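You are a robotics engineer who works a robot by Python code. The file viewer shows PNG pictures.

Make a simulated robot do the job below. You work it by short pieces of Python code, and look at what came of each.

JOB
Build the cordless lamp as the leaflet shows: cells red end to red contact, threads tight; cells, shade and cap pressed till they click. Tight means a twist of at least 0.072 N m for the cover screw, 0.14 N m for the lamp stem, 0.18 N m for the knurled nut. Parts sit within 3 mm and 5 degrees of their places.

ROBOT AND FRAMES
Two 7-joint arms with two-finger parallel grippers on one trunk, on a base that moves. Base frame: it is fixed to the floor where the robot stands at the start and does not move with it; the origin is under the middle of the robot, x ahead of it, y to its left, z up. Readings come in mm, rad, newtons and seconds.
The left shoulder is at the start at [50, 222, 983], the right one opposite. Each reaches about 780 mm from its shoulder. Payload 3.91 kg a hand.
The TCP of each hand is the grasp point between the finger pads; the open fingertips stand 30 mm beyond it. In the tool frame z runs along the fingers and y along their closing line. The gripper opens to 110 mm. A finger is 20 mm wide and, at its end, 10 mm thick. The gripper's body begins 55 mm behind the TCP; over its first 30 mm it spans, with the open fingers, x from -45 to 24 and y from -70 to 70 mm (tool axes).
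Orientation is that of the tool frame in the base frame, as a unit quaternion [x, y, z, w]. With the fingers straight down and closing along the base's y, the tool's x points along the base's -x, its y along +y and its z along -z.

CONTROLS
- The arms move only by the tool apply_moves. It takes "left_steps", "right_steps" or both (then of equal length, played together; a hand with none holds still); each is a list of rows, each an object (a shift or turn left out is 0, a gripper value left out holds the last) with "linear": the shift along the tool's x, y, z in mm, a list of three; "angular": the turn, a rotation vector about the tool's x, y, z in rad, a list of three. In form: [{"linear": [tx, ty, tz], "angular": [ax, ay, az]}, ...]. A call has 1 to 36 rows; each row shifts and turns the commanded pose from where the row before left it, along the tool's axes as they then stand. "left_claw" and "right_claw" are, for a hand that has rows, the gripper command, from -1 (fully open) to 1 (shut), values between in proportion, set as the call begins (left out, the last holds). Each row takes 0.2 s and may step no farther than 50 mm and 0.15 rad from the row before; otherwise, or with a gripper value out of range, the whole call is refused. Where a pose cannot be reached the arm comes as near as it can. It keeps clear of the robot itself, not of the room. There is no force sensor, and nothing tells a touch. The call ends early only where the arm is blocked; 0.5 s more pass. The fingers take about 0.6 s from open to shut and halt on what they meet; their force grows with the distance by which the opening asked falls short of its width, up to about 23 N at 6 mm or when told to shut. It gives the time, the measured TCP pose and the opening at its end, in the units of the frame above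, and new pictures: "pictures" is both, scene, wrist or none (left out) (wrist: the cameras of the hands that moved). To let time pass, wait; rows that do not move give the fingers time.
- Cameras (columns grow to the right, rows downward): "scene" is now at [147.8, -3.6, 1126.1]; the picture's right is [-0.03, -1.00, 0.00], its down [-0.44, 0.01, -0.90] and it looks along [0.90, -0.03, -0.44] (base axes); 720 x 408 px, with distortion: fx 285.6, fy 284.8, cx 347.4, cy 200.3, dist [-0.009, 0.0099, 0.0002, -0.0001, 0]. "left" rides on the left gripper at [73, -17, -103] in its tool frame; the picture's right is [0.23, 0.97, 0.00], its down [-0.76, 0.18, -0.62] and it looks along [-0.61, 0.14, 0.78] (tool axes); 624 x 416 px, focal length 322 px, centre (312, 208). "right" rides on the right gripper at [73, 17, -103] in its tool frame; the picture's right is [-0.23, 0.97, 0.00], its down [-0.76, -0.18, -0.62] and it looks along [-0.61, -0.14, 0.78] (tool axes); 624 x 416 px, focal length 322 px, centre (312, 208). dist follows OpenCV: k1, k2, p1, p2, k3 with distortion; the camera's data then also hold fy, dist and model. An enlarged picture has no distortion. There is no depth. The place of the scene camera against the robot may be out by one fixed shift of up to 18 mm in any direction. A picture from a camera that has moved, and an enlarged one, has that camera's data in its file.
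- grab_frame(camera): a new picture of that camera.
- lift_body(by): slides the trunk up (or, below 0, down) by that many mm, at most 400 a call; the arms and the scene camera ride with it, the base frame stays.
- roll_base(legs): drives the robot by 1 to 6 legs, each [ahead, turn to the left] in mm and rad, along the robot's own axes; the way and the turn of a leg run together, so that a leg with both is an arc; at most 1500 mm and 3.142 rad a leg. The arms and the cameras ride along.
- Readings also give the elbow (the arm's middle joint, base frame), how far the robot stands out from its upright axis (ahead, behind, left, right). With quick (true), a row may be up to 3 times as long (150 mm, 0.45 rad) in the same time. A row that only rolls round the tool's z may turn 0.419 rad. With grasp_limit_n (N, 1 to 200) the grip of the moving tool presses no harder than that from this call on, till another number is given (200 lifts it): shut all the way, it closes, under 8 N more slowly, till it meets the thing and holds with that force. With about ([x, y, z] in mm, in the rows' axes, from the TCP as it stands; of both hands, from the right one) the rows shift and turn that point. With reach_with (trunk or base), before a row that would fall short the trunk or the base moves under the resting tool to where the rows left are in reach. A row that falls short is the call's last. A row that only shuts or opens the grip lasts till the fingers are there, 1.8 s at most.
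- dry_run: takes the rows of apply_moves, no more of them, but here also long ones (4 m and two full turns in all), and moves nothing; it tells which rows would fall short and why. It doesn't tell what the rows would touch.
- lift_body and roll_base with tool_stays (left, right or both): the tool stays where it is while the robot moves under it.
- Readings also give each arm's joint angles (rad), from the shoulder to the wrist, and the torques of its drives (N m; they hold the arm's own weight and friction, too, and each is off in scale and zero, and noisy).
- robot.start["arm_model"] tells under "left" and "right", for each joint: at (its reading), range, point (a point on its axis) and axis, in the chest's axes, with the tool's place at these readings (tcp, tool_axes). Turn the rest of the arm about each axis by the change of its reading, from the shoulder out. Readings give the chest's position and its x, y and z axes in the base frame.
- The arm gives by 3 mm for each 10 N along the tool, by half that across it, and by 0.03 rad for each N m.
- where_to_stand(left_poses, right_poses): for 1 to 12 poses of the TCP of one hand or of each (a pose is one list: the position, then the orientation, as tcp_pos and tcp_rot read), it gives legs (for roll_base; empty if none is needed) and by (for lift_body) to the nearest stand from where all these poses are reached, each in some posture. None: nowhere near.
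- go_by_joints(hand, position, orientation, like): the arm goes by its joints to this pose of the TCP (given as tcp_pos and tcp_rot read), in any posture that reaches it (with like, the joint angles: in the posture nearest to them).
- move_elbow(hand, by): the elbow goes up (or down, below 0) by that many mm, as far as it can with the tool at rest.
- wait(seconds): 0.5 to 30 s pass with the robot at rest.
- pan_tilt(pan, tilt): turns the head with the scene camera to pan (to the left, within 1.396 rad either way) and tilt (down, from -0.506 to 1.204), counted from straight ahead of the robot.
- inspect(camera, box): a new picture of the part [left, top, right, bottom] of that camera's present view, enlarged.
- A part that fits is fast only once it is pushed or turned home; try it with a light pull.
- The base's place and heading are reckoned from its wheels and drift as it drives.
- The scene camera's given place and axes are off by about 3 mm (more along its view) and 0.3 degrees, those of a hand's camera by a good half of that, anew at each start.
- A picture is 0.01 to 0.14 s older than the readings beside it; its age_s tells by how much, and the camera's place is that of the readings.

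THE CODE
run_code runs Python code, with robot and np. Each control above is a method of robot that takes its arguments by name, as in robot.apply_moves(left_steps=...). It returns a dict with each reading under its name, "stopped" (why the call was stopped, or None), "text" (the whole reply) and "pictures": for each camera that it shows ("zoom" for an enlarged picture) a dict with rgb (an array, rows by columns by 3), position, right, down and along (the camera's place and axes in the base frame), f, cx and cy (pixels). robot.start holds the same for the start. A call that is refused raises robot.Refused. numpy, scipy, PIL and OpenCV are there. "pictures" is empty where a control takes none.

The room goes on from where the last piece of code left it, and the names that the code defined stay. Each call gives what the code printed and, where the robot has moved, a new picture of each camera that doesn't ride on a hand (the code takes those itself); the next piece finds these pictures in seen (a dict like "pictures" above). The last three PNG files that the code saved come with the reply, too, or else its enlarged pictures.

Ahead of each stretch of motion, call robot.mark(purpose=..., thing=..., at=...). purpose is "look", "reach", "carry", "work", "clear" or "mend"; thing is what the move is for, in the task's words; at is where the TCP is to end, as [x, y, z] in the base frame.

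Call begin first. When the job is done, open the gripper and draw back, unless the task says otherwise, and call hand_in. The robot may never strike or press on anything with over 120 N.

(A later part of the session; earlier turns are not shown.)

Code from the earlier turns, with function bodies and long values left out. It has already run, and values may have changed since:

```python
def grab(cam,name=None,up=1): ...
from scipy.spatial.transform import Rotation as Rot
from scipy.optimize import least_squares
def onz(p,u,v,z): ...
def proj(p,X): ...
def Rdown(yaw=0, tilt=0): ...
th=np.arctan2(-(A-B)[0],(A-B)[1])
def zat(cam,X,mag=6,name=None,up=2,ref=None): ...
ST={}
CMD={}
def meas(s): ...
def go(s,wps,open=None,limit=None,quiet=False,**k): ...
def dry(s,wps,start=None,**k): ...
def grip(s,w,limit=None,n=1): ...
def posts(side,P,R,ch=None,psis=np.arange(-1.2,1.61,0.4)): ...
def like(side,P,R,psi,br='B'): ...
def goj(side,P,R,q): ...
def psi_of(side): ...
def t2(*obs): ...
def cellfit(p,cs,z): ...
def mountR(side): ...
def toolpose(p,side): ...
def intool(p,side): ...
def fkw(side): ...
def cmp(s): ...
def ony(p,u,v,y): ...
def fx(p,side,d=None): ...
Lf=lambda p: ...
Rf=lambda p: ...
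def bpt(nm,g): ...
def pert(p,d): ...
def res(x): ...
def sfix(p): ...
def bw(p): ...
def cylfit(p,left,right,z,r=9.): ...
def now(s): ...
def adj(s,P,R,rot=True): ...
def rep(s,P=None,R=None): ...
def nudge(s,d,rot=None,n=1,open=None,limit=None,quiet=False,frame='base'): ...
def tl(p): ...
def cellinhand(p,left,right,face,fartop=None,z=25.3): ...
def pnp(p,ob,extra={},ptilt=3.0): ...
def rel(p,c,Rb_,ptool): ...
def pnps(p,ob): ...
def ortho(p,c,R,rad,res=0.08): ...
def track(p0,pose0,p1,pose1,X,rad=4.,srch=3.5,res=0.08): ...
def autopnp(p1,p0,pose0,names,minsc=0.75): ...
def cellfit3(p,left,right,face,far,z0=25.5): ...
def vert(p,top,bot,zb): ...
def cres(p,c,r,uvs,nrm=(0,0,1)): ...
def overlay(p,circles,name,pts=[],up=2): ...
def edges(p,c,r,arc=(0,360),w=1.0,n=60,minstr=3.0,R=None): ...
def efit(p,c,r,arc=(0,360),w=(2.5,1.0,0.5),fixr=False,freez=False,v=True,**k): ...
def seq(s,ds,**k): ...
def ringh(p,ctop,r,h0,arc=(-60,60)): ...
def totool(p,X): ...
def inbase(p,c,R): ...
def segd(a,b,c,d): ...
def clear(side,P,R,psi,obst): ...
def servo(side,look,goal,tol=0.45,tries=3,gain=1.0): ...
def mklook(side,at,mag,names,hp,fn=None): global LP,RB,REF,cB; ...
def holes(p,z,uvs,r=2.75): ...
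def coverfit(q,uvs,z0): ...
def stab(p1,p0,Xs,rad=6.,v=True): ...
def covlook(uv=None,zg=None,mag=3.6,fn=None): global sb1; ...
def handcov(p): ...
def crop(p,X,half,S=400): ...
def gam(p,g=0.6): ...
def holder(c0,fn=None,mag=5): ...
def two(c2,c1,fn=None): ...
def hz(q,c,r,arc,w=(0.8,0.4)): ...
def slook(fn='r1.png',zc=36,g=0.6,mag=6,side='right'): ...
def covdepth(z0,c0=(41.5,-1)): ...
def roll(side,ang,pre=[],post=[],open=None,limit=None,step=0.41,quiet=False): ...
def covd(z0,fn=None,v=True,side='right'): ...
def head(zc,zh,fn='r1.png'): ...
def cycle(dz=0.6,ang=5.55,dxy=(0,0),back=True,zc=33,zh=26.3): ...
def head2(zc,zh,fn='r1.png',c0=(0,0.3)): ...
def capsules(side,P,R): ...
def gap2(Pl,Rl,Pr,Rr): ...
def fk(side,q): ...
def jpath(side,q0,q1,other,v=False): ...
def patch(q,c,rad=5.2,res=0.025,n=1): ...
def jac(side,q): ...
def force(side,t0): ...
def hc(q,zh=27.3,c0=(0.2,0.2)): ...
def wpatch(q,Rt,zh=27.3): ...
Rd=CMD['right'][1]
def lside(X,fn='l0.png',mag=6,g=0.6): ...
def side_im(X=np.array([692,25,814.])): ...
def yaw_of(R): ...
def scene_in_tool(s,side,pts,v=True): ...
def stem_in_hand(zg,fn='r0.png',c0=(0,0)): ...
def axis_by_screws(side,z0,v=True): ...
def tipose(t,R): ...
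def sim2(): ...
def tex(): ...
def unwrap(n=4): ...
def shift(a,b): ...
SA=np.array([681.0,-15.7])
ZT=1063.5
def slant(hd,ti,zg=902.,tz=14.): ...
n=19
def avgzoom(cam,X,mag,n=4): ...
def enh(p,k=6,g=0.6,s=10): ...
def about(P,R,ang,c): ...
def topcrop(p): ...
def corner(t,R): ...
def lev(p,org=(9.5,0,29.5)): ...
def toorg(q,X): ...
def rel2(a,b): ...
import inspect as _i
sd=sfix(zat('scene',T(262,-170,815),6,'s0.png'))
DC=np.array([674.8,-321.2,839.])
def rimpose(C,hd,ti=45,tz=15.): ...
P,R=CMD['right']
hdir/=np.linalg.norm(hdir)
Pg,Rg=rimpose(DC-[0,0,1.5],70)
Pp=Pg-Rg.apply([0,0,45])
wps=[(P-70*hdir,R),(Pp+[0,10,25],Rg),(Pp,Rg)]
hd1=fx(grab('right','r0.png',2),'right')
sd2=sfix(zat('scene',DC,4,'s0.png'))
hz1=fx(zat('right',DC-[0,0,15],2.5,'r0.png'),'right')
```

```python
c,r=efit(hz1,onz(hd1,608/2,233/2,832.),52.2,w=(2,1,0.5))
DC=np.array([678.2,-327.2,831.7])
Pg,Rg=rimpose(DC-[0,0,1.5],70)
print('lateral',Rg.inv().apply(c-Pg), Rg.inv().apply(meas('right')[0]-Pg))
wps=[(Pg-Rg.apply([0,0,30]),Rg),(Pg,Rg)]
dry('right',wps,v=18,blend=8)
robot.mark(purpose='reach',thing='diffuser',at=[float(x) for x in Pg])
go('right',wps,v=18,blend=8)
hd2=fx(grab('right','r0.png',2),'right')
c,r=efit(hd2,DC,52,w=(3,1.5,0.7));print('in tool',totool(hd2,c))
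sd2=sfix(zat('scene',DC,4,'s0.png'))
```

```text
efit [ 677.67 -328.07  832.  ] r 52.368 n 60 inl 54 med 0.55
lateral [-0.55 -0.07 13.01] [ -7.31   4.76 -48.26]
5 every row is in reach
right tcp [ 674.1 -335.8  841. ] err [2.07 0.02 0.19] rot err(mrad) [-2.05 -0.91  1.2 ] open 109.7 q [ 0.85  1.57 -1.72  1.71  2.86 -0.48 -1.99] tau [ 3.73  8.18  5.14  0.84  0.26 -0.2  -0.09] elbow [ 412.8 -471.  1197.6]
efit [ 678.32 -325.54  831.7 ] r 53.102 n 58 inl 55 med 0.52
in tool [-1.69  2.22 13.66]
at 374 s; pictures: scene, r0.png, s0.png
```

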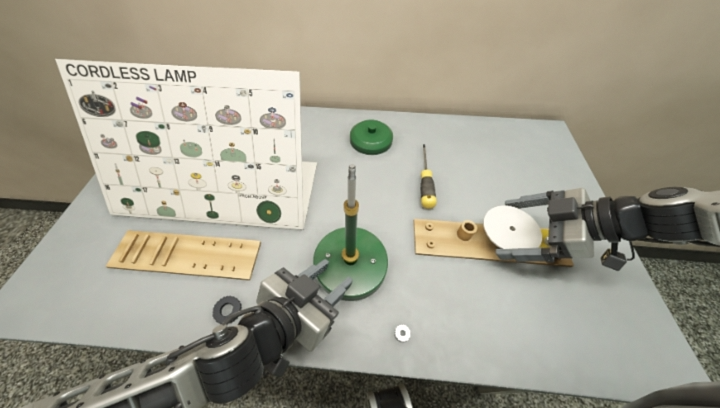

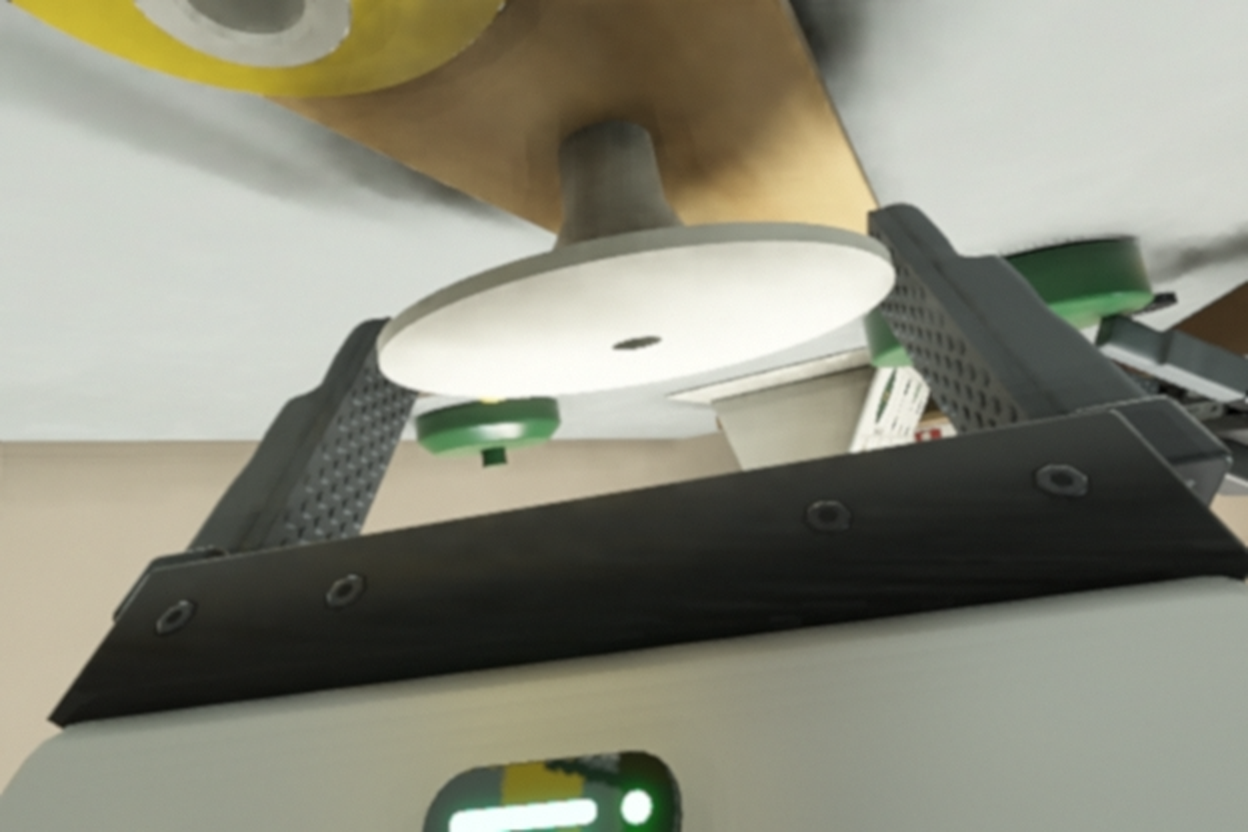

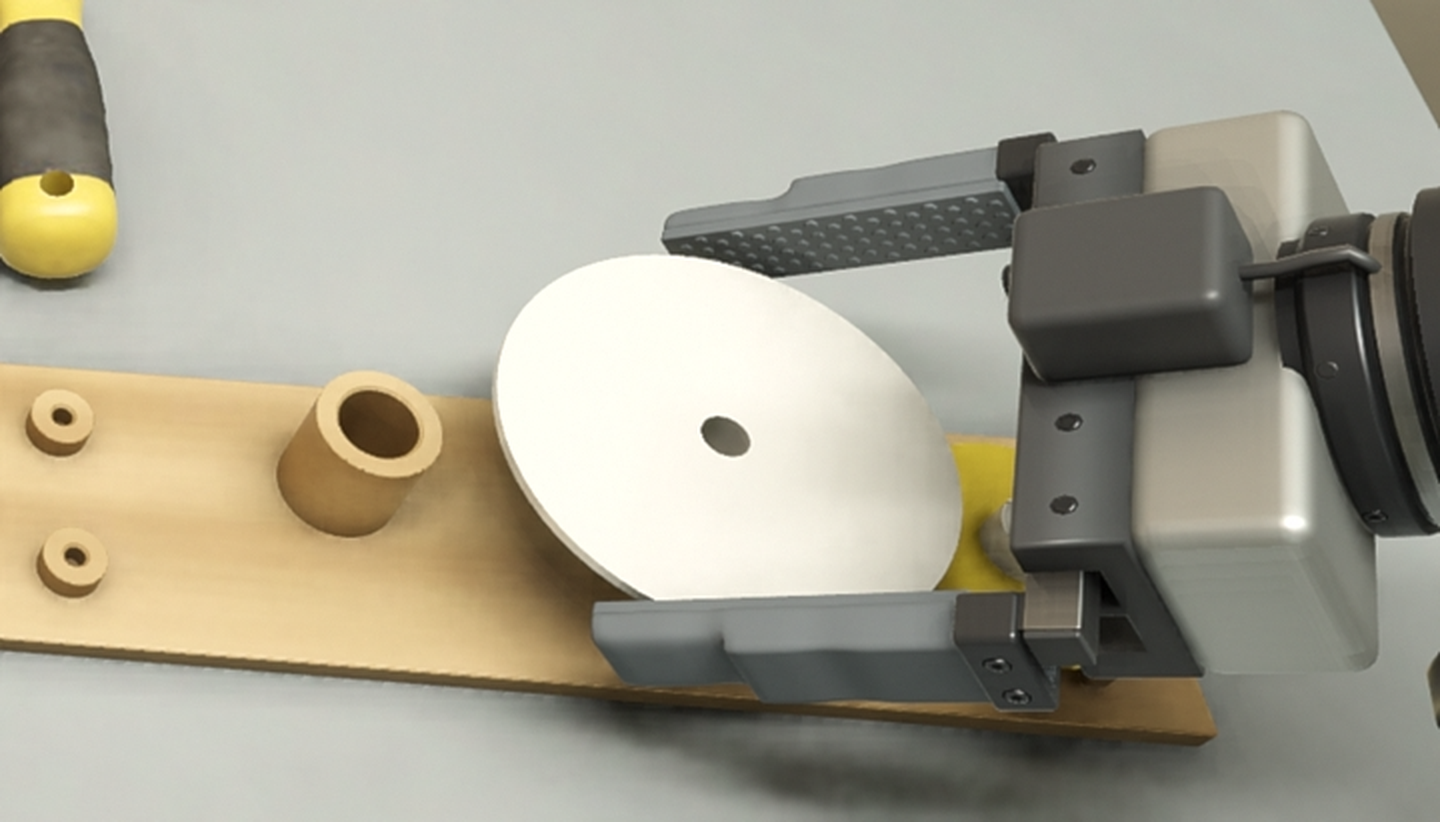

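```python
nudge('right',[0,1.5,0],frame='tool')
hd2=fx(grab('right',None),'right')
c,r=efit(hd2,DC,52.2,w=(2,1.,0.6),freez=True);print('in tool',totool(hd2,c))
```

```text
right tcp [ 673.7 -334.7  840.8] err [ 2.89  0.25 -0.01] rot err(mrad) [-2.05 -0.91  1.2 ] open 109.7 q [ 0.85  1.57 -1.72  1.72  2.86 -0.48 -1.99] tau [ 3.92  8.43  5.01  1.07  0.31 -0.38 -0.1 ] elbow [ 412.8 -471.  1197.6]
efit [ 676.56 -328.61  831.94] r 52.2 n 56 inl 55 med 0.42
in tool [ 0.1   1.71 11.34]
at 375 s; pictures: scene
```

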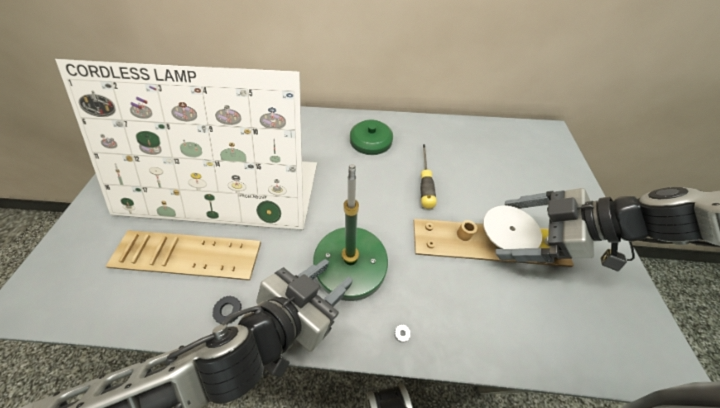

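```python
nudge('right',[0,1.3,0],frame='tool')
hd2=fx(grab('right',None),'right')
c,r=efit(hd2,c,52.2,w=(2,1.,0.6),freez=True);print('in tool',totool(hd2,c))
```

```text
right tcp [ 673.  -333.1  841.8] err [3.25 1.09 0.99] rot err(mrad) [-2.05 -0.91  1.2 ] open 109.7 q [ 0.85  1.58 -1.72  1.73  2.86 -0.47 -1.99] tau [ 3.62  7.82  5.17  1.12  0.17 -0.14 -0.03] elbow [ 411.8 -469.2 1196.4]
efit [ 676.25 -328.38  831.83] r 52.2 n 57 inl 56 med 0.4
in tool [ 0.28 -0.09 11.73]
at 376 s; pictures: scene
```

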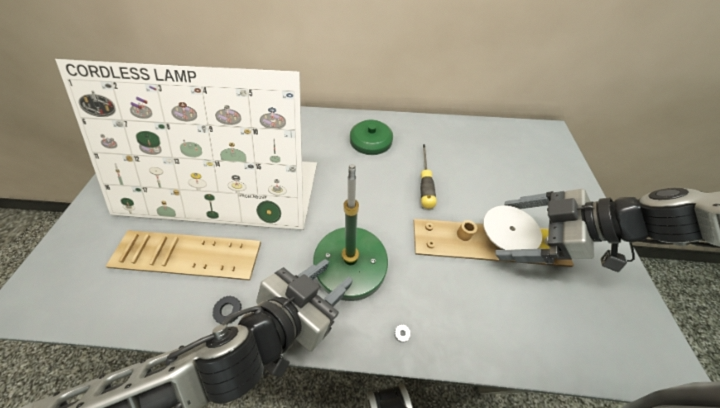

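```python
grip('right',0,limit=16,n=2)
hd3=fx(grab('right',None),'right')
c,r=efit(hd3,c,52.2,w=(2,1.,0.6),freez=True);print('in tool',totool(hd3,c))
robot.mark(purpose='carry',thing='diffuser',at=[float(x) for x in rimpose(np.r_[SA,1029.],112)[0]])
P,R=CMD['right']
if ST['right_opening']>95:
    go('right',[(P+[0,0,45],R)],v=18)
hd4=fx(grab('right','r0.png',2),'right')
sd2=sfix(zat('scene',DC+[0,0,30],4,'s0.png'))
```

```text
right tcp [ 673.  -333.1  841.3] err [3.25 1.09 0.49] rot err(mrad) [ 0.11 -2.74  4.02] open 103.3 q [ 0.84  1.58 -1.72  1.72  2.87 -0.47 -2.  ] tau [ 4.69  7.51  5.35  1.22  0.27 -0.25 -0.04] elbow [ 411.  -470.4 1198.7]
efit [ 675.94 -327.72  831.29] r 52.2 n 57 inl 55 med 0.43
in tool [ 0.01  0.05 11.31]
right tcp [ 671.2 -335.   885.9] err [ 1.45 -0.81  0.09] rot err(mrad) [ 0.44 -1.71  1.53] open 103.3 q [ 0.86  1.69 -1.63  1.84  2.69 -0.52 -1.78] tau [ 4.4   8.06  5.62  0.99  0.46 -0.24 -0.1 ] elbow [ 386.2 -467.5 1219.9]
at 378 s; pictures: scene, r0.png, s0.png
```

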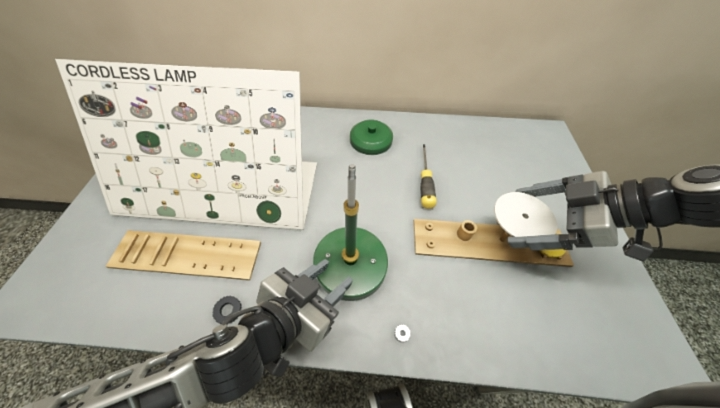

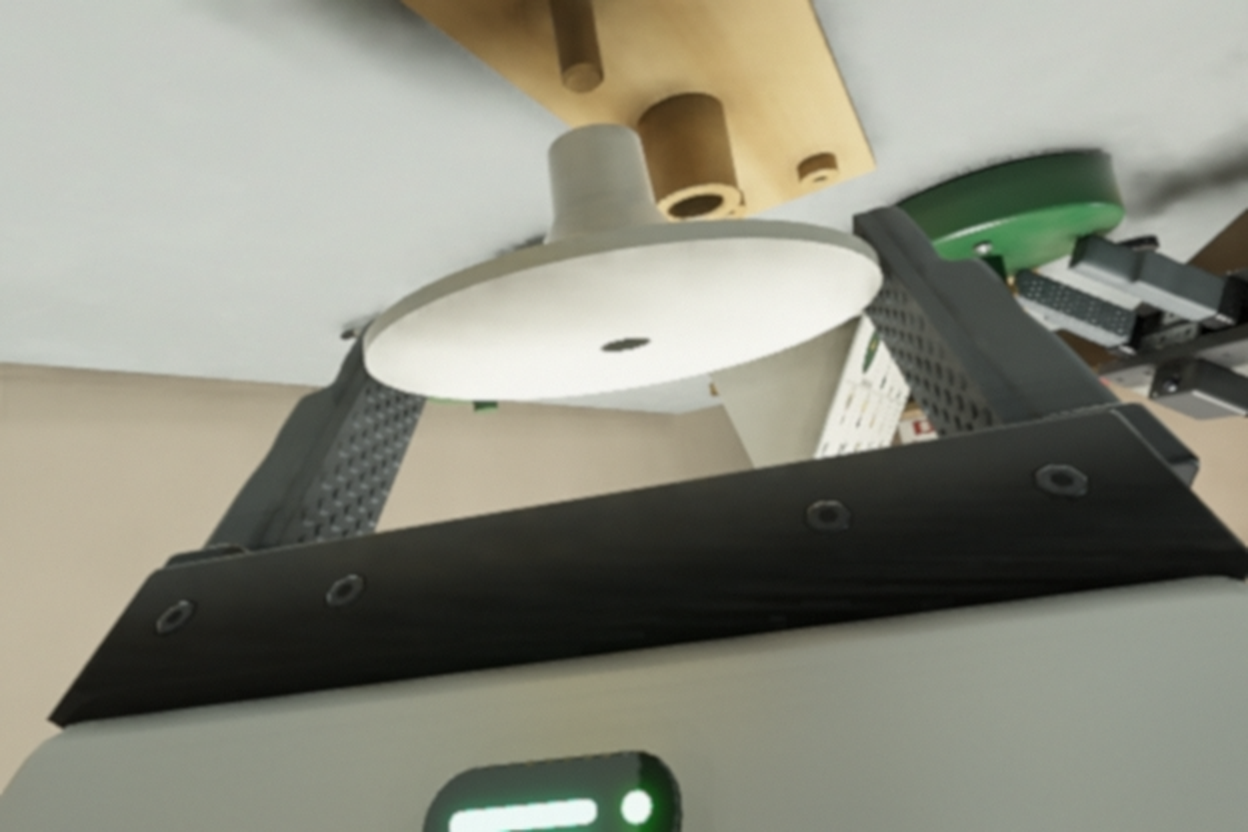

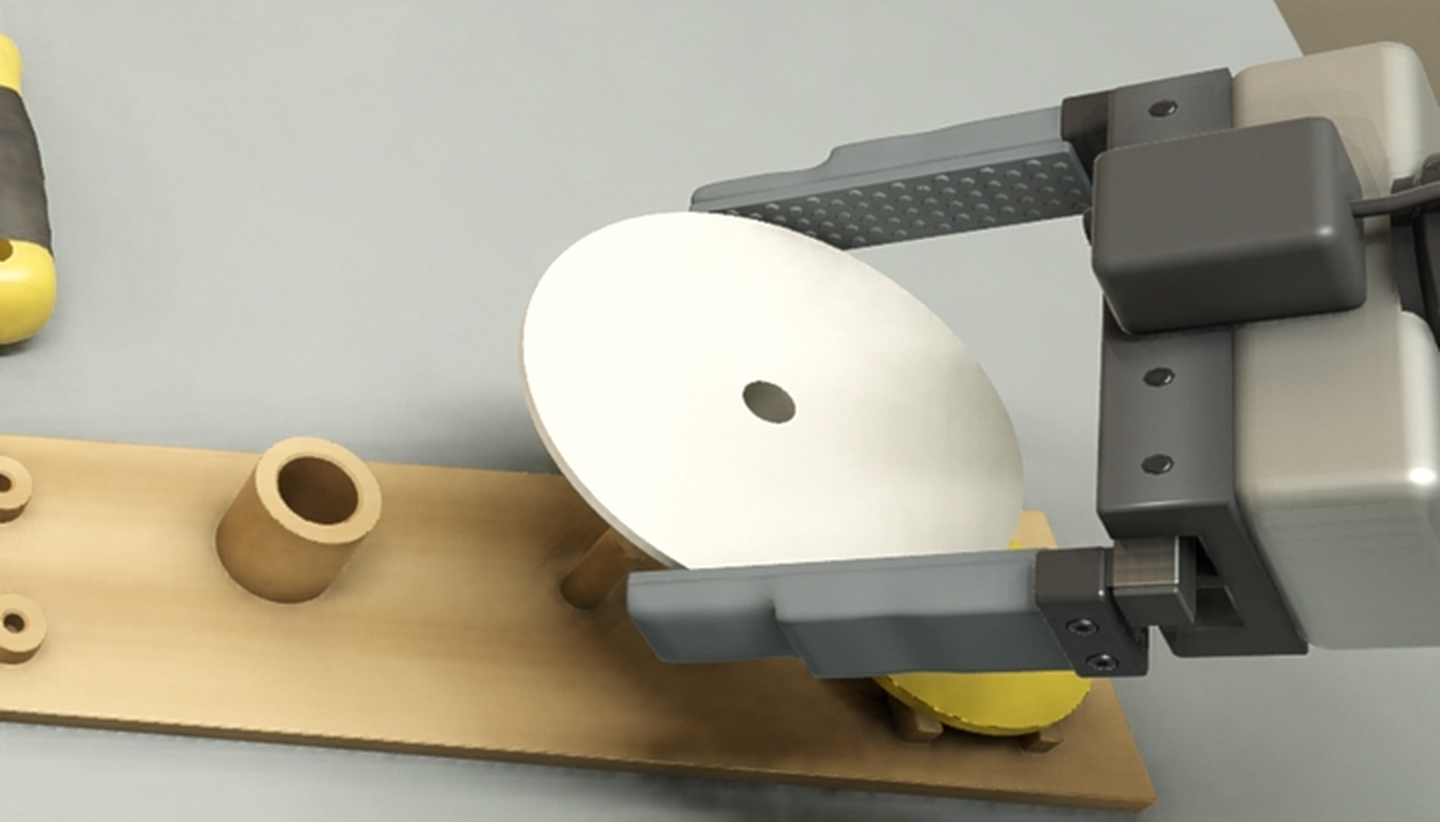

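```python
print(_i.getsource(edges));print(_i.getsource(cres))
def cfit(ps,c,r,w=(1.5,0.8,0.5),arc=(0,360),n0=(0,0),v=True):
    x=np.r_[c,n0]
    for ww in w:
        Q=Rot.from_rotvec([x[3],x[4],0]);Es=[edges(p,x[:3],r,arc,ww,R=Q) for p in ps]
        def res(x):
            Q=Rot.from_rotvec([x[3],x[4],0]);a=np.linspace(0,2*np.pi,721);C=x[:3]+Q.apply(np.c_[r*np.cos(a),r*np.sin(a),0*a]);o=[]
            for p,E in zip(ps,Es):
                U=proj(p,C);i=np.argmin(((E[:,None,:2]-U[None,:-1])**2).sum(2),1);t=U[i+1]-U[i];t/=np.linalg.norm(t,axis=1)[:,None];d=E[:,:2]-U[i];o.append(d[:,0]*t[:,1]-d[:,1]*t[:,0])
            return np.concatenate(o)
        f=least_squares(res,x,loss='cauchy',x_scale=[1,1,1,.02,.02]);x=f.x
    n=Rot.from_rotvec([x[3],x[4],0]).apply([0,0,1])
    if v: print('cfit',x[:3],'normal(mrad)',n[:2]*1000,'med',np.round(np.median(np.abs(f.fun)),2),'inl',(np.abs(f.fun)<1.5).sum(),len(f.fun))
    return x[:3],n
P,R=meas('right');c0=P+R.apply([0,0,11.3])
hz2=fx(zat('right',c0-[0,0,12],2.2,'r0.png'),'right')
c,n=cfit([hz2],c0,52.2);print(totool(hz2,c))
cs,ns=cfit([sd2],c0,52.2)
cb,rb=efit(hz2,c-n*45,10,arc=(180,290),w=(1.5,.8),fixr=True)
overlay(hz2,[(c,52.2),(c-[0,0,45],10)],'r0.png')
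Rd=rimpose(np.r_[SA,0],112)[1];Pd=np.r_[SA,ZT+45+12]-Rd.apply([0,0,11.3])
wps=[(np.r_[CMD['right'][0][:2]+[0,60],1060],rimpose([0,0,0],85)[1]),(Pd+[5,-90,10],rimpose([0,0,0],105)[1]),(Pd,Rd)]
dry('right',wps+[(Pd-[0,0,92],Rd)])
```

```text
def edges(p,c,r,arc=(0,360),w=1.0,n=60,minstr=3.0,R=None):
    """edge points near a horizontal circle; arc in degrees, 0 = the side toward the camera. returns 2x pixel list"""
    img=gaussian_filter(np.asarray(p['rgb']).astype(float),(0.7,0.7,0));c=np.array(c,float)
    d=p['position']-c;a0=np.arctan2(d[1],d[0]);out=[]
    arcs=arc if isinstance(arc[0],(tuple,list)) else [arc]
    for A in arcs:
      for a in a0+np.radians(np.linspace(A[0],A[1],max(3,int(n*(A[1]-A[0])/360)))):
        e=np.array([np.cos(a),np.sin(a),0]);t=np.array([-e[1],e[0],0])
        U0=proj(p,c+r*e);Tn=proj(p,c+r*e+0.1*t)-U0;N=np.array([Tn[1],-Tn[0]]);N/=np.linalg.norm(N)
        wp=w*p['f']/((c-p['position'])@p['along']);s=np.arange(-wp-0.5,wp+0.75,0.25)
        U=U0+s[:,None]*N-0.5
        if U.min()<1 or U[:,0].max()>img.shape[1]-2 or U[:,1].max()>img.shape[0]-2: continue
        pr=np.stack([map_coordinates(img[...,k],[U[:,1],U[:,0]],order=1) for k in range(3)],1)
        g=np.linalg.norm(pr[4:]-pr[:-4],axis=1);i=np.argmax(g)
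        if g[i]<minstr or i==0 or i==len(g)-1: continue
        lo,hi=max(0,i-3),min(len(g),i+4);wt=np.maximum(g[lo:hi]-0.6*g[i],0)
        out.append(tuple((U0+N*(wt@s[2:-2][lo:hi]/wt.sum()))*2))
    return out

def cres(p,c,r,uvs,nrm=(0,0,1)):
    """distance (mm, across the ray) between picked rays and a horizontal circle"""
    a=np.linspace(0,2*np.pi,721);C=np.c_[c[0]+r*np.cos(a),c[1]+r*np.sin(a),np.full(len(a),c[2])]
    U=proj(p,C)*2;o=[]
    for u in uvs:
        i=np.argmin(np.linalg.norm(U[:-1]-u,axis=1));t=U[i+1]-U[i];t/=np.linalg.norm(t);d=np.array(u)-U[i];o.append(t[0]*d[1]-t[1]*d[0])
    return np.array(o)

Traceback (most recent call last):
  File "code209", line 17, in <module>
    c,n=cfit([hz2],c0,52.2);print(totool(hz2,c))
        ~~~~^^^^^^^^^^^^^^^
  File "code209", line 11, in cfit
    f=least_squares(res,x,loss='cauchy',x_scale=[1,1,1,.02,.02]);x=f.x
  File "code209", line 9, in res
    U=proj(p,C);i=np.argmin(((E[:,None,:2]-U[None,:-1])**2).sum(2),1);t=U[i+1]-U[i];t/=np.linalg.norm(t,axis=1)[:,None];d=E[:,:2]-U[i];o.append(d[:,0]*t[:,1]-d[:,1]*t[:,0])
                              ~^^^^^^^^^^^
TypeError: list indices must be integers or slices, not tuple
at 378 s; pictures: r0.png
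```

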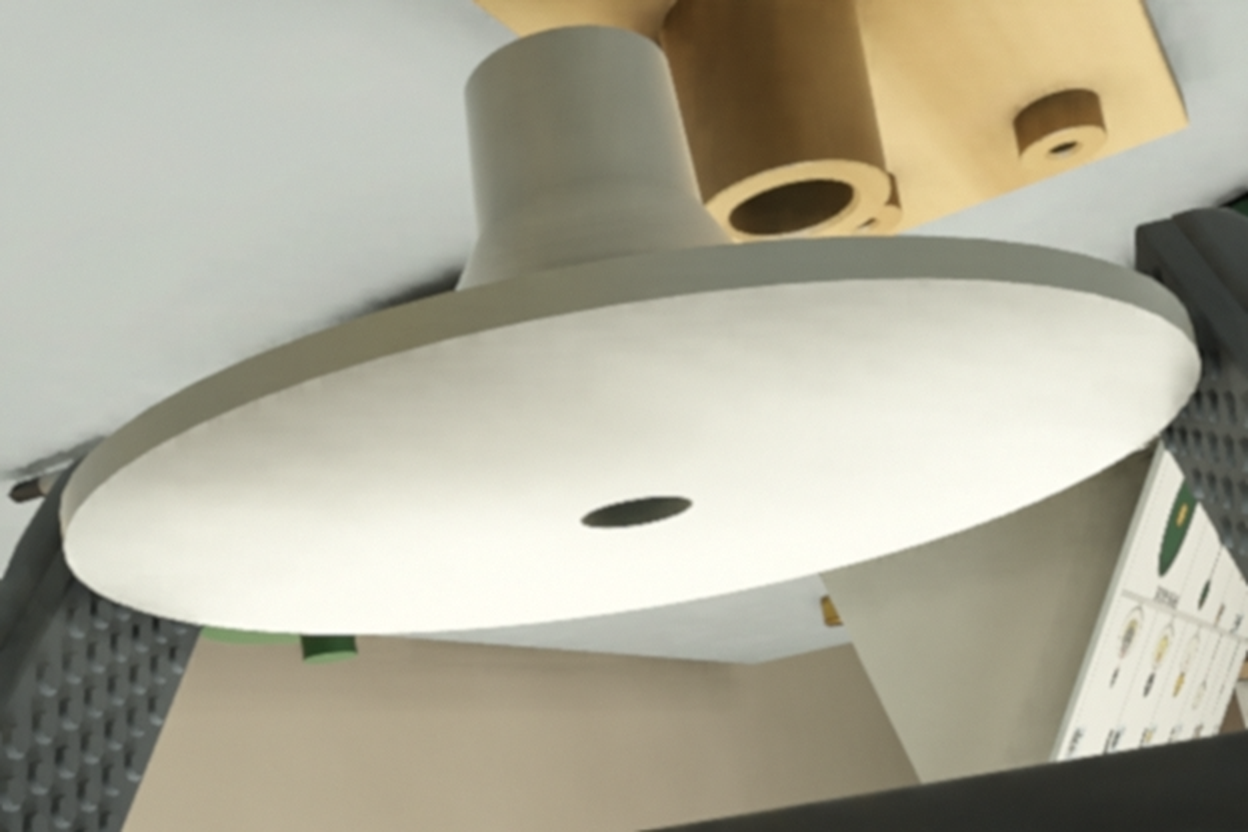

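```python
def cfit(ps,c,r,w=(1.5,0.8,0.5),arc=(0,360),v=True):
    c=np.array(c,float)
    x=np.r_[c,0,0]
    for ww in w:
        Q=Rot.from_rotvec([x[3],x[4],0]);Es=[np.array(edges(inbase(p,x[:3],Q),[0,0,0],r,arc,ww))/2 for p in ps]
        def res(x):
            Q=Rot.from_rotvec([x[3],x[4],0]);a=np.linspace(0,2*np.pi,721);C=x[:3]+Q.apply(np.c_[r*np.cos(a),r*np.sin(a),0*a]);o=[]
            for p,E in zip(ps,Es):
                U=proj(p,C);i=np.argmin(((E[:,None,:2]-U[None,:-1])**2).sum(2),1);t=U[i+1]-U[i];t/=np.linalg.norm(t,axis=1)[:,None];d=E[:,:2]-U[i];o.append(2*(d[:,0]*t[:,1]-d[:,1]*t[:,0]))
            return np.concatenate(o)
        f=least_squares(res,x,loss='cauchy',x_scale=[1,1,1,.02,.02]);x=f.x
    n=Rot.from_rotvec([x[3],x[4],0]).apply([0,0,1])
    if v: print('cfit',x[:3],'normal(mrad)',n[:2]*1000,'med',np.round(np.median(np.abs(f.fun)),2),'inl',(np.abs(f.fun)<1.5).sum(),len(f.fun))
    return x[:3],n
c,n=cfit([hz2],c0,52.1);print(totool(hz2,c))
cs,ns=cfit([sd2],c0,52.1)
_=cfit([hz1],DC,52.1);_=cfit([sd],DC,52.1)
cb,rb=efit(hz2,c-n*45,10,arc=(-80,80),w=(1.5,.8),fixr=True)
overlay(hz2,[(c,52.1),(c-[0,0,45],10)],'r0.png')
Rd=rimpose(np.r_[SA,0],112)[1];Pd=np.r_[SA,ZT+45+12]-Rd.apply([0,0,11.3])
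wps=[(np.r_[CMD['right'][0][:2]+[0,60],1060],rimpose([0,0,0],85)[1]),(Pd+[5,-90,10],rimpose([0,0,0],105)[1]),(Pd,Rd)]
dry('right',wps+[(Pd-[0,0,92],Rd)])
```

```text
cfit [ 675.86 -329.69  878.18] normal(mrad) [-10.93  -9.15] med 0.17 inl 58 60
[-0.04  0.09 11.34]
cfit [ 677.98 -329.38  875.53] normal(mrad) [-15.01 -14.03] med 0.19 inl 51 51
cfit [ 677.18 -328.61  832.33] normal(mrad) [-2.9   0.34] med 0.25 inl 60 60
cfit [ 678.85 -327.97  830.06] normal(mrad) [-3.   -2.38] med 0.17 inl 60 60
efit [ 675.66 -329.86  833.19] r 10 n 26 inl 19 med 0.72
15 every row is in reach
at 378 s; pictures: scene, r0.png
```

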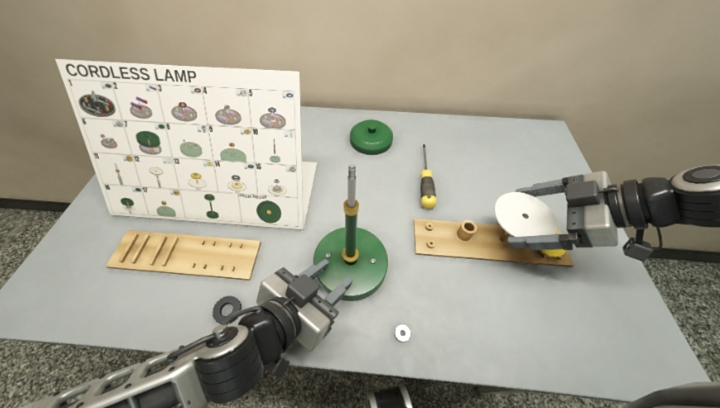

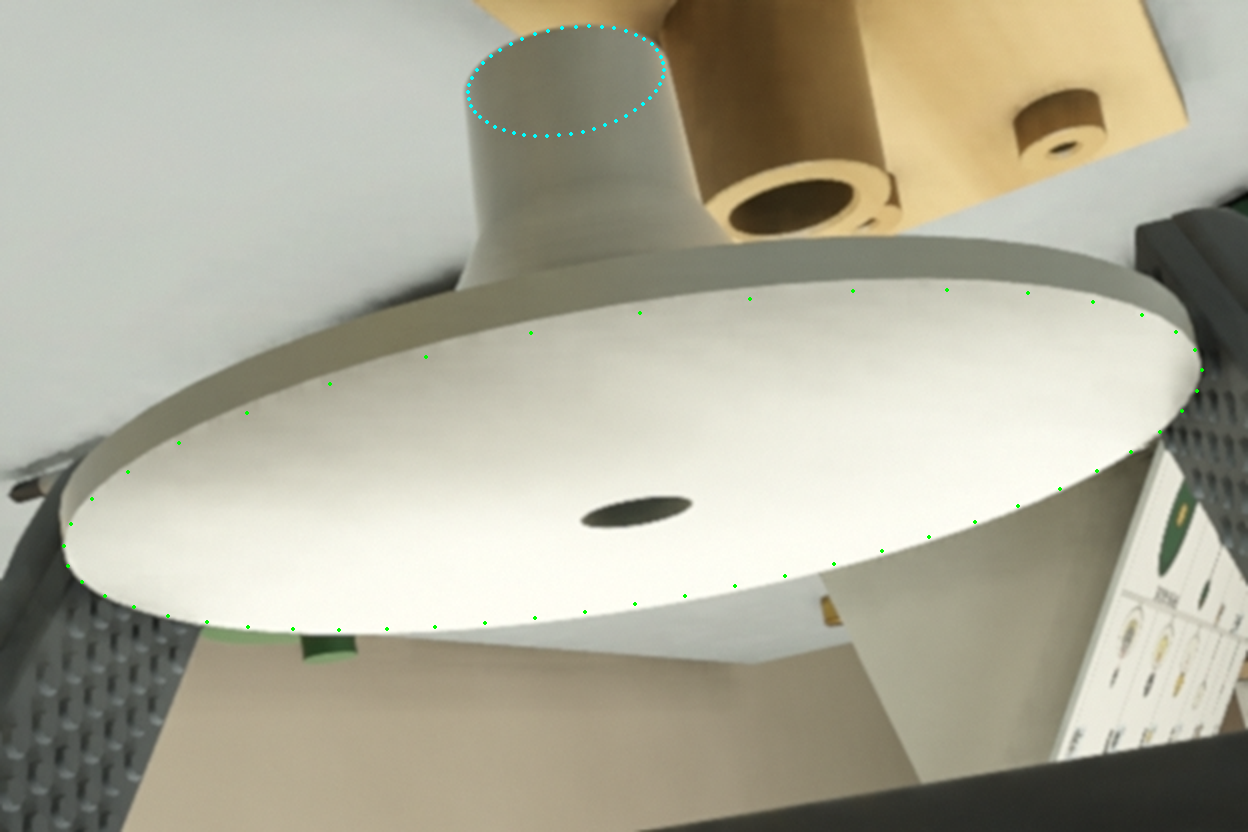

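```python
Pm,Rm=meas('right');nt=Rm.inv().apply(np.array([-0.009,-0.010,1.]));cD=np.array([0,0.05,11.3])
def levelled(R,nt):
    n=R.apply(nt);n/=np.linalg.norm(n);return Rot.from_rotvec(np.cross(n,[0,0,1]))*R
Rd=levelled(rimpose(np.r_[SA,0],112)[1],nt);Pd=np.r_[SA,ZT+45+12]-Rd.apply(cD)
wps=[(np.r_[CMD['right'][0][:2]+[0,60],1060],rimpose([0,0,0],85)[1]),(Pd+[5,-90,10],rimpose([0,0,0],105)[1]),(Pd,Rd)]
go('right',wps,v=35,ease=3)
X=np.r_[SA,1085.]
s=sfix(zat('scene',X,3.5,'s0.png'))
h=fx(zat('right',X,2.,'r0.png'),'right')
P,R=meas('right');c,n=cfit([h],P+R.apply(cD),52.1);cs,ns=cfit([s],P+R.apply(cD),52.1)
```

```text
right tcp [ 681.7  -23.2 1127.7] err [-0.23  0.34 -0.89] rot err(mrad) [ 2.58 -3.57  1.49] open 103.3 q [ 1.24  0.95 -0.99  2.17  1.94 -1.24 -0.48] tau [ 9.55  2.07  6.76  0.03  0.29  0.83 -0.05] elbow [ 579.  -397.9 1157.2]
cfit [ 680.64  -14.77 1118.89] normal(mrad) [ 1.   -3.11] med 0.31 inl 39 45
cfit [ 681.93  -16.99 1117.81] normal(mrad) [-4.81 -7.23] med 0.24 inl 47 49
at 382 s; pictures: scene, s0.png, r0.png
```

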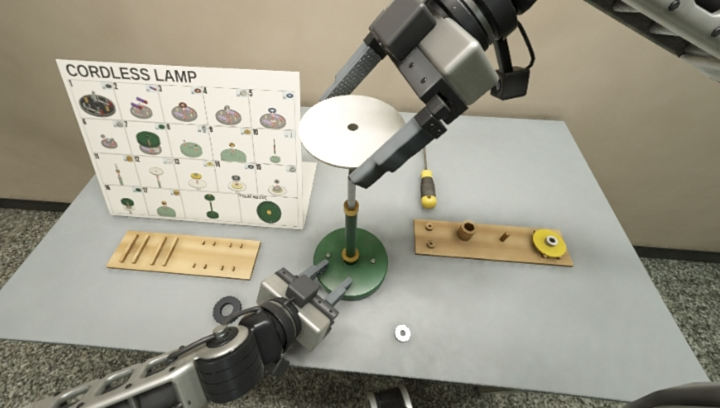

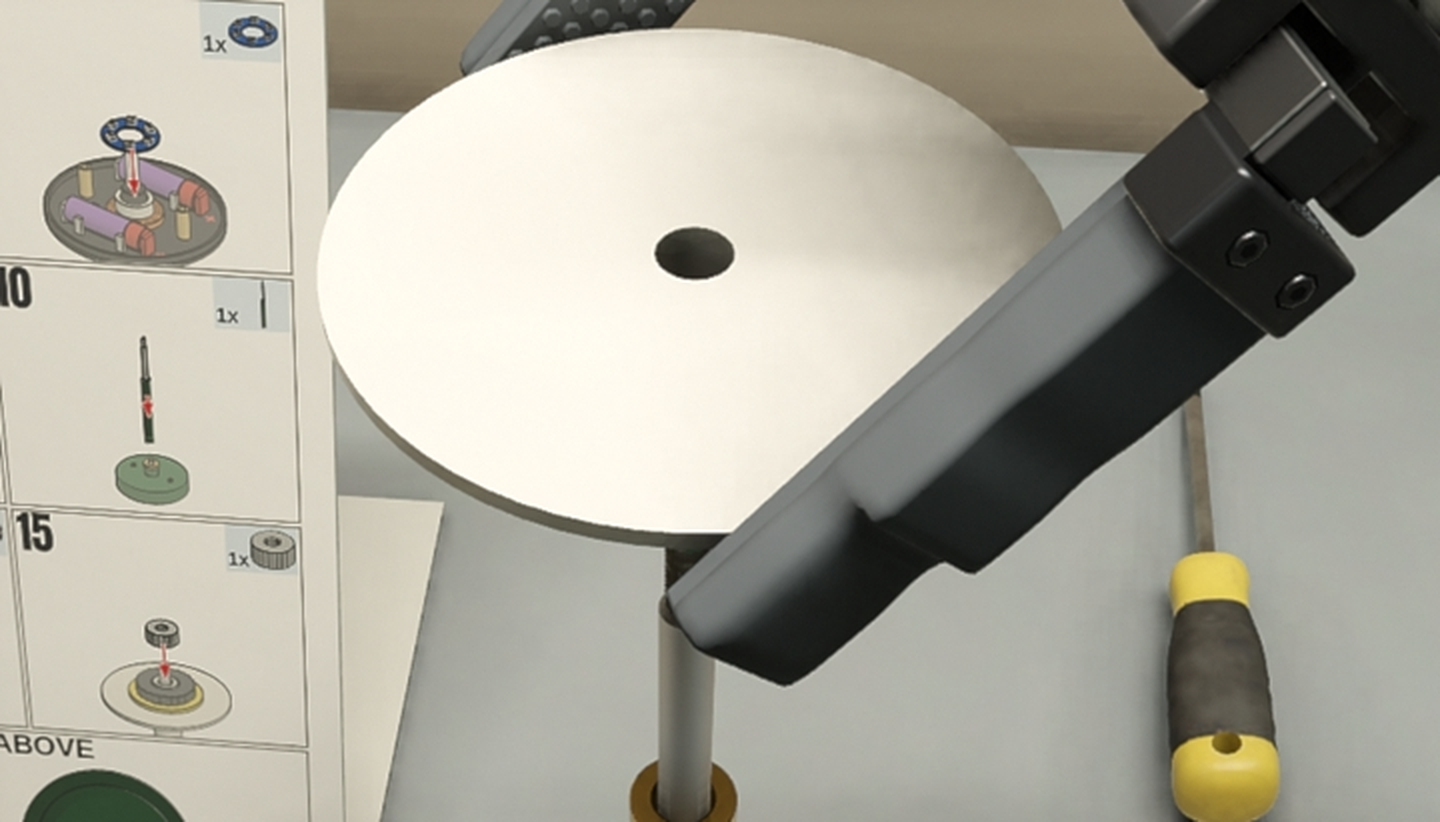

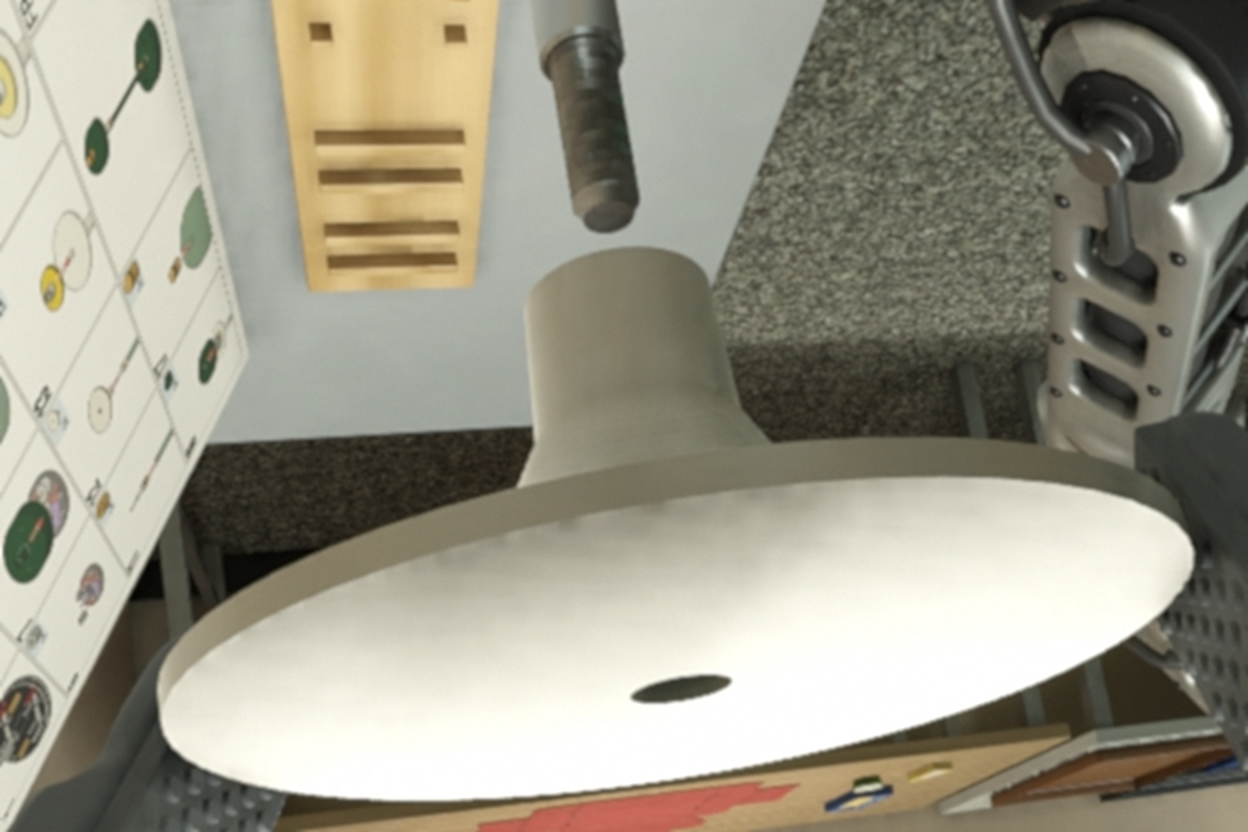

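```python
t0r=np.array(ST['right_joint torques'])
seq('right',[[-0.2,0.2,-3],[-0.3,0.3,-8],[-0.4,0.4,-14],[-0.4,0.4,-21],[-0.4,0.4,-26]])
print(force('right',t0r))
X=np.r_[SA,1060.]
s=sfix(zat('scene',X,3.5,'s0.png'))
h=fx(zat('right',X,2.,'r0.png'),'right')
P,R=meas('right');c,n=cfit([h],P+R.apply(cD),52.1);print(totool(h,c));cs,ns=cfit([s],P+R.apply(cD),52.1)
```

```text
right tcp [ 681.5  -23.4 1101.7] err [-0.03 -0.26 -0.89] rot err(mrad) [-3.77 -2.86 -1.15] open 103.3 q [ 1.18  0.95 -1.02  2.19  1.88 -1.2  -0.51] tau [ 9.09  2.78  6.49  0.96  0.25  0.8  -0.07] elbow [ 575.9 -399.1 1151.1]
[-0.45  0.22 -0.78]
cfit [ 680.35  -16.04 1093.57] normal(mrad) [-1.6   0.14] med 0.15 inl 55 56
[-0.2   0.11 11.34]
cfit [ 681.88  -16.56 1092.32] normal(mrad) [-4.63 -1.28] med 0.24 inl 47 49
at 383 s; pictures: scene, s0.png, r0.png
```

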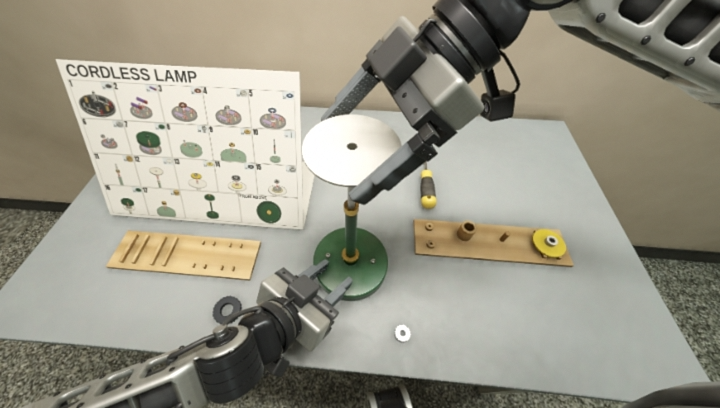

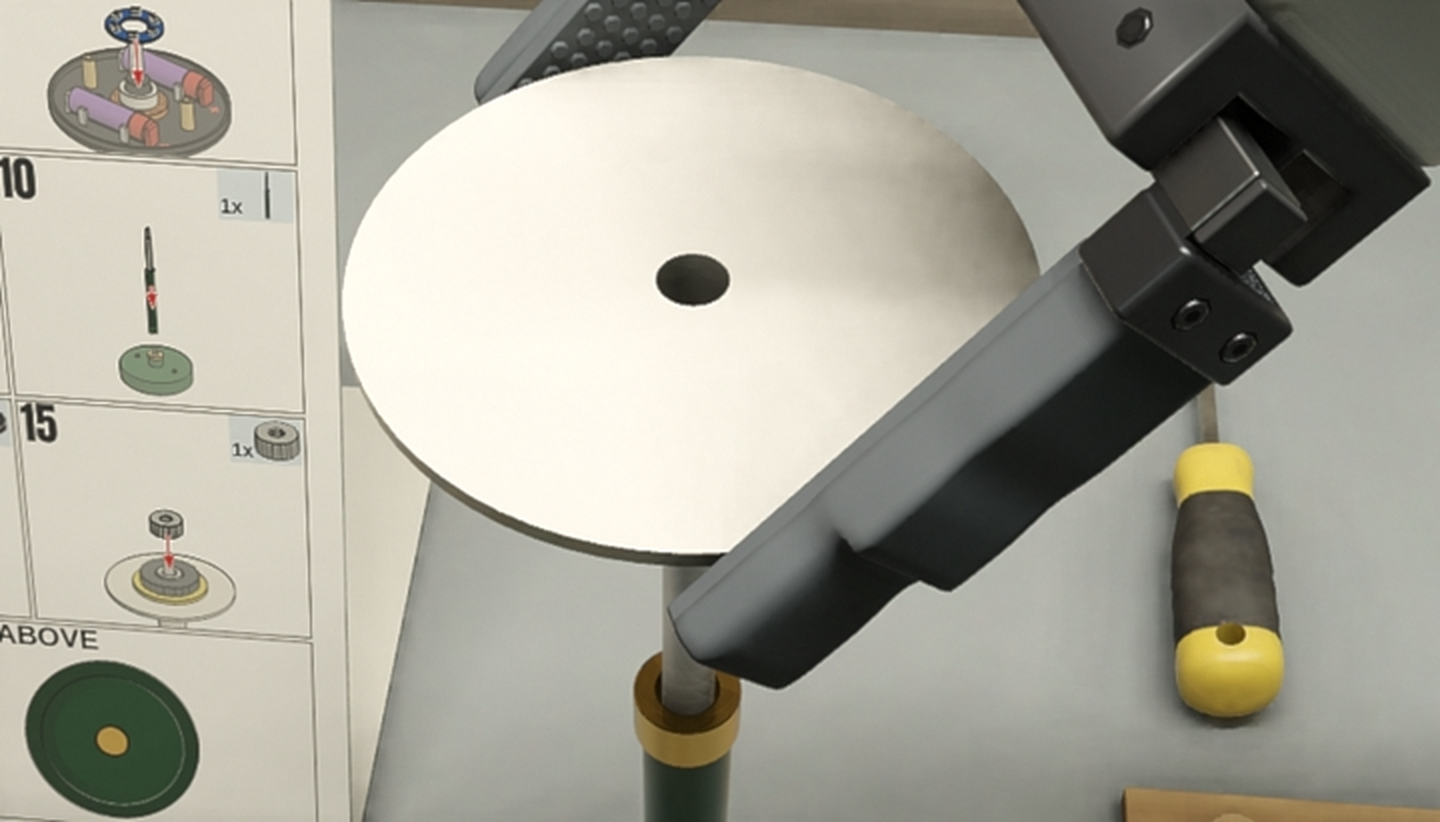

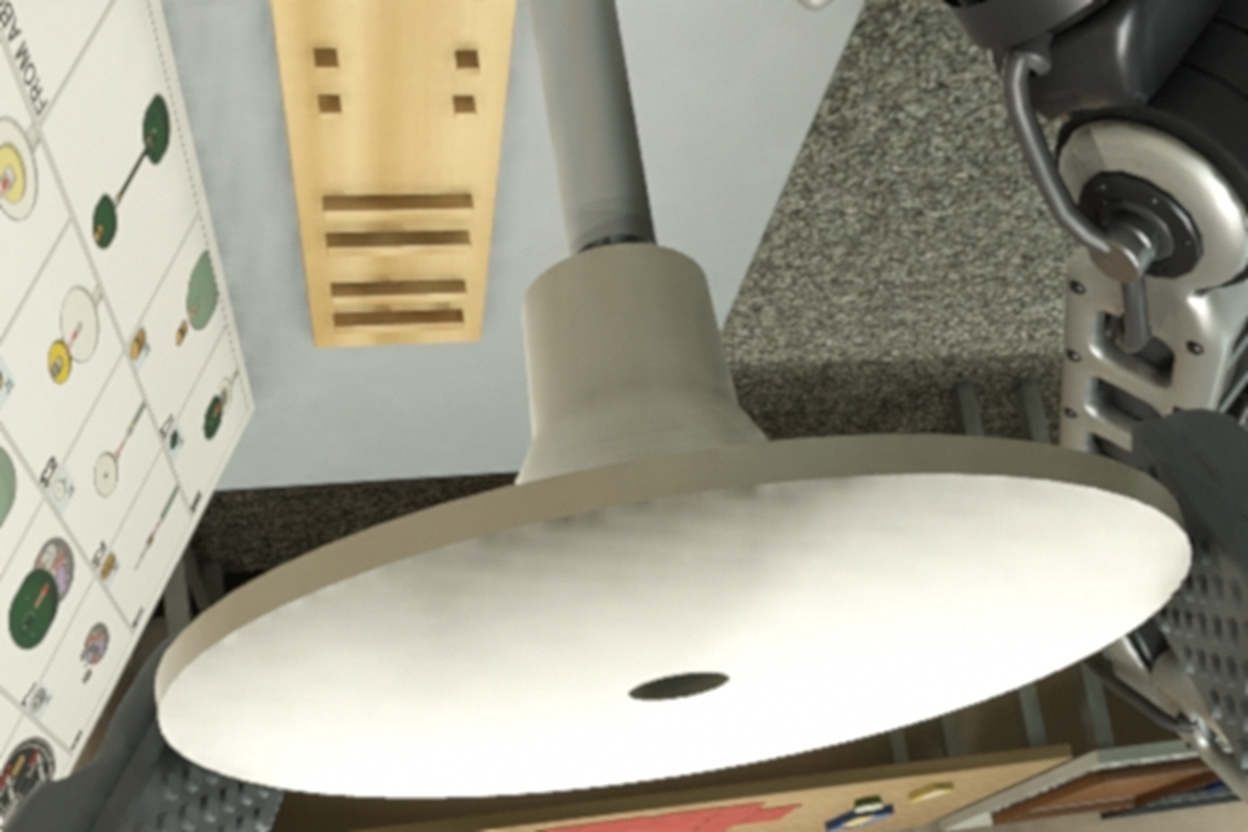

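```python
y=CMD['right'][1].apply([0,0.4,0])
seq('right',[y+[0,0,-2],y+[0,0,-5],y+[0,0,-9],y+[0,0,-13]])
print(force('right',t0r))
X=np.r_[SA,1045.]
h=fx(zat('right',X,2.,'r0.png'),'right')
P,R=meas('right');c,n=cfit([h],P+R.apply(cD),52.1);print(totool(h,c))
```

```text
right tcp [ 681.3  -23.8 1089.7] err [ 0.16 -0.62  0.11] rot err(mrad) [-3.92 -0.24 -0.09] open 103.3 q [ 1.15  0.96 -1.03  2.19  1.86 -1.18 -0.53] tau [ 8.96  2.54  6.47  0.4   0.1   0.86 -0.13] elbow [ 573.1 -400.6 1145.6]
[ 0.55  0.74 -1.38]
cfit [ 680.46  -15.56 1080.86] normal(mrad) [-0.28 -0.22] med 0.22 inl 56 59
[-0.18  0.13 11.31]
at 384 s; pictures: scene, r0.png
```

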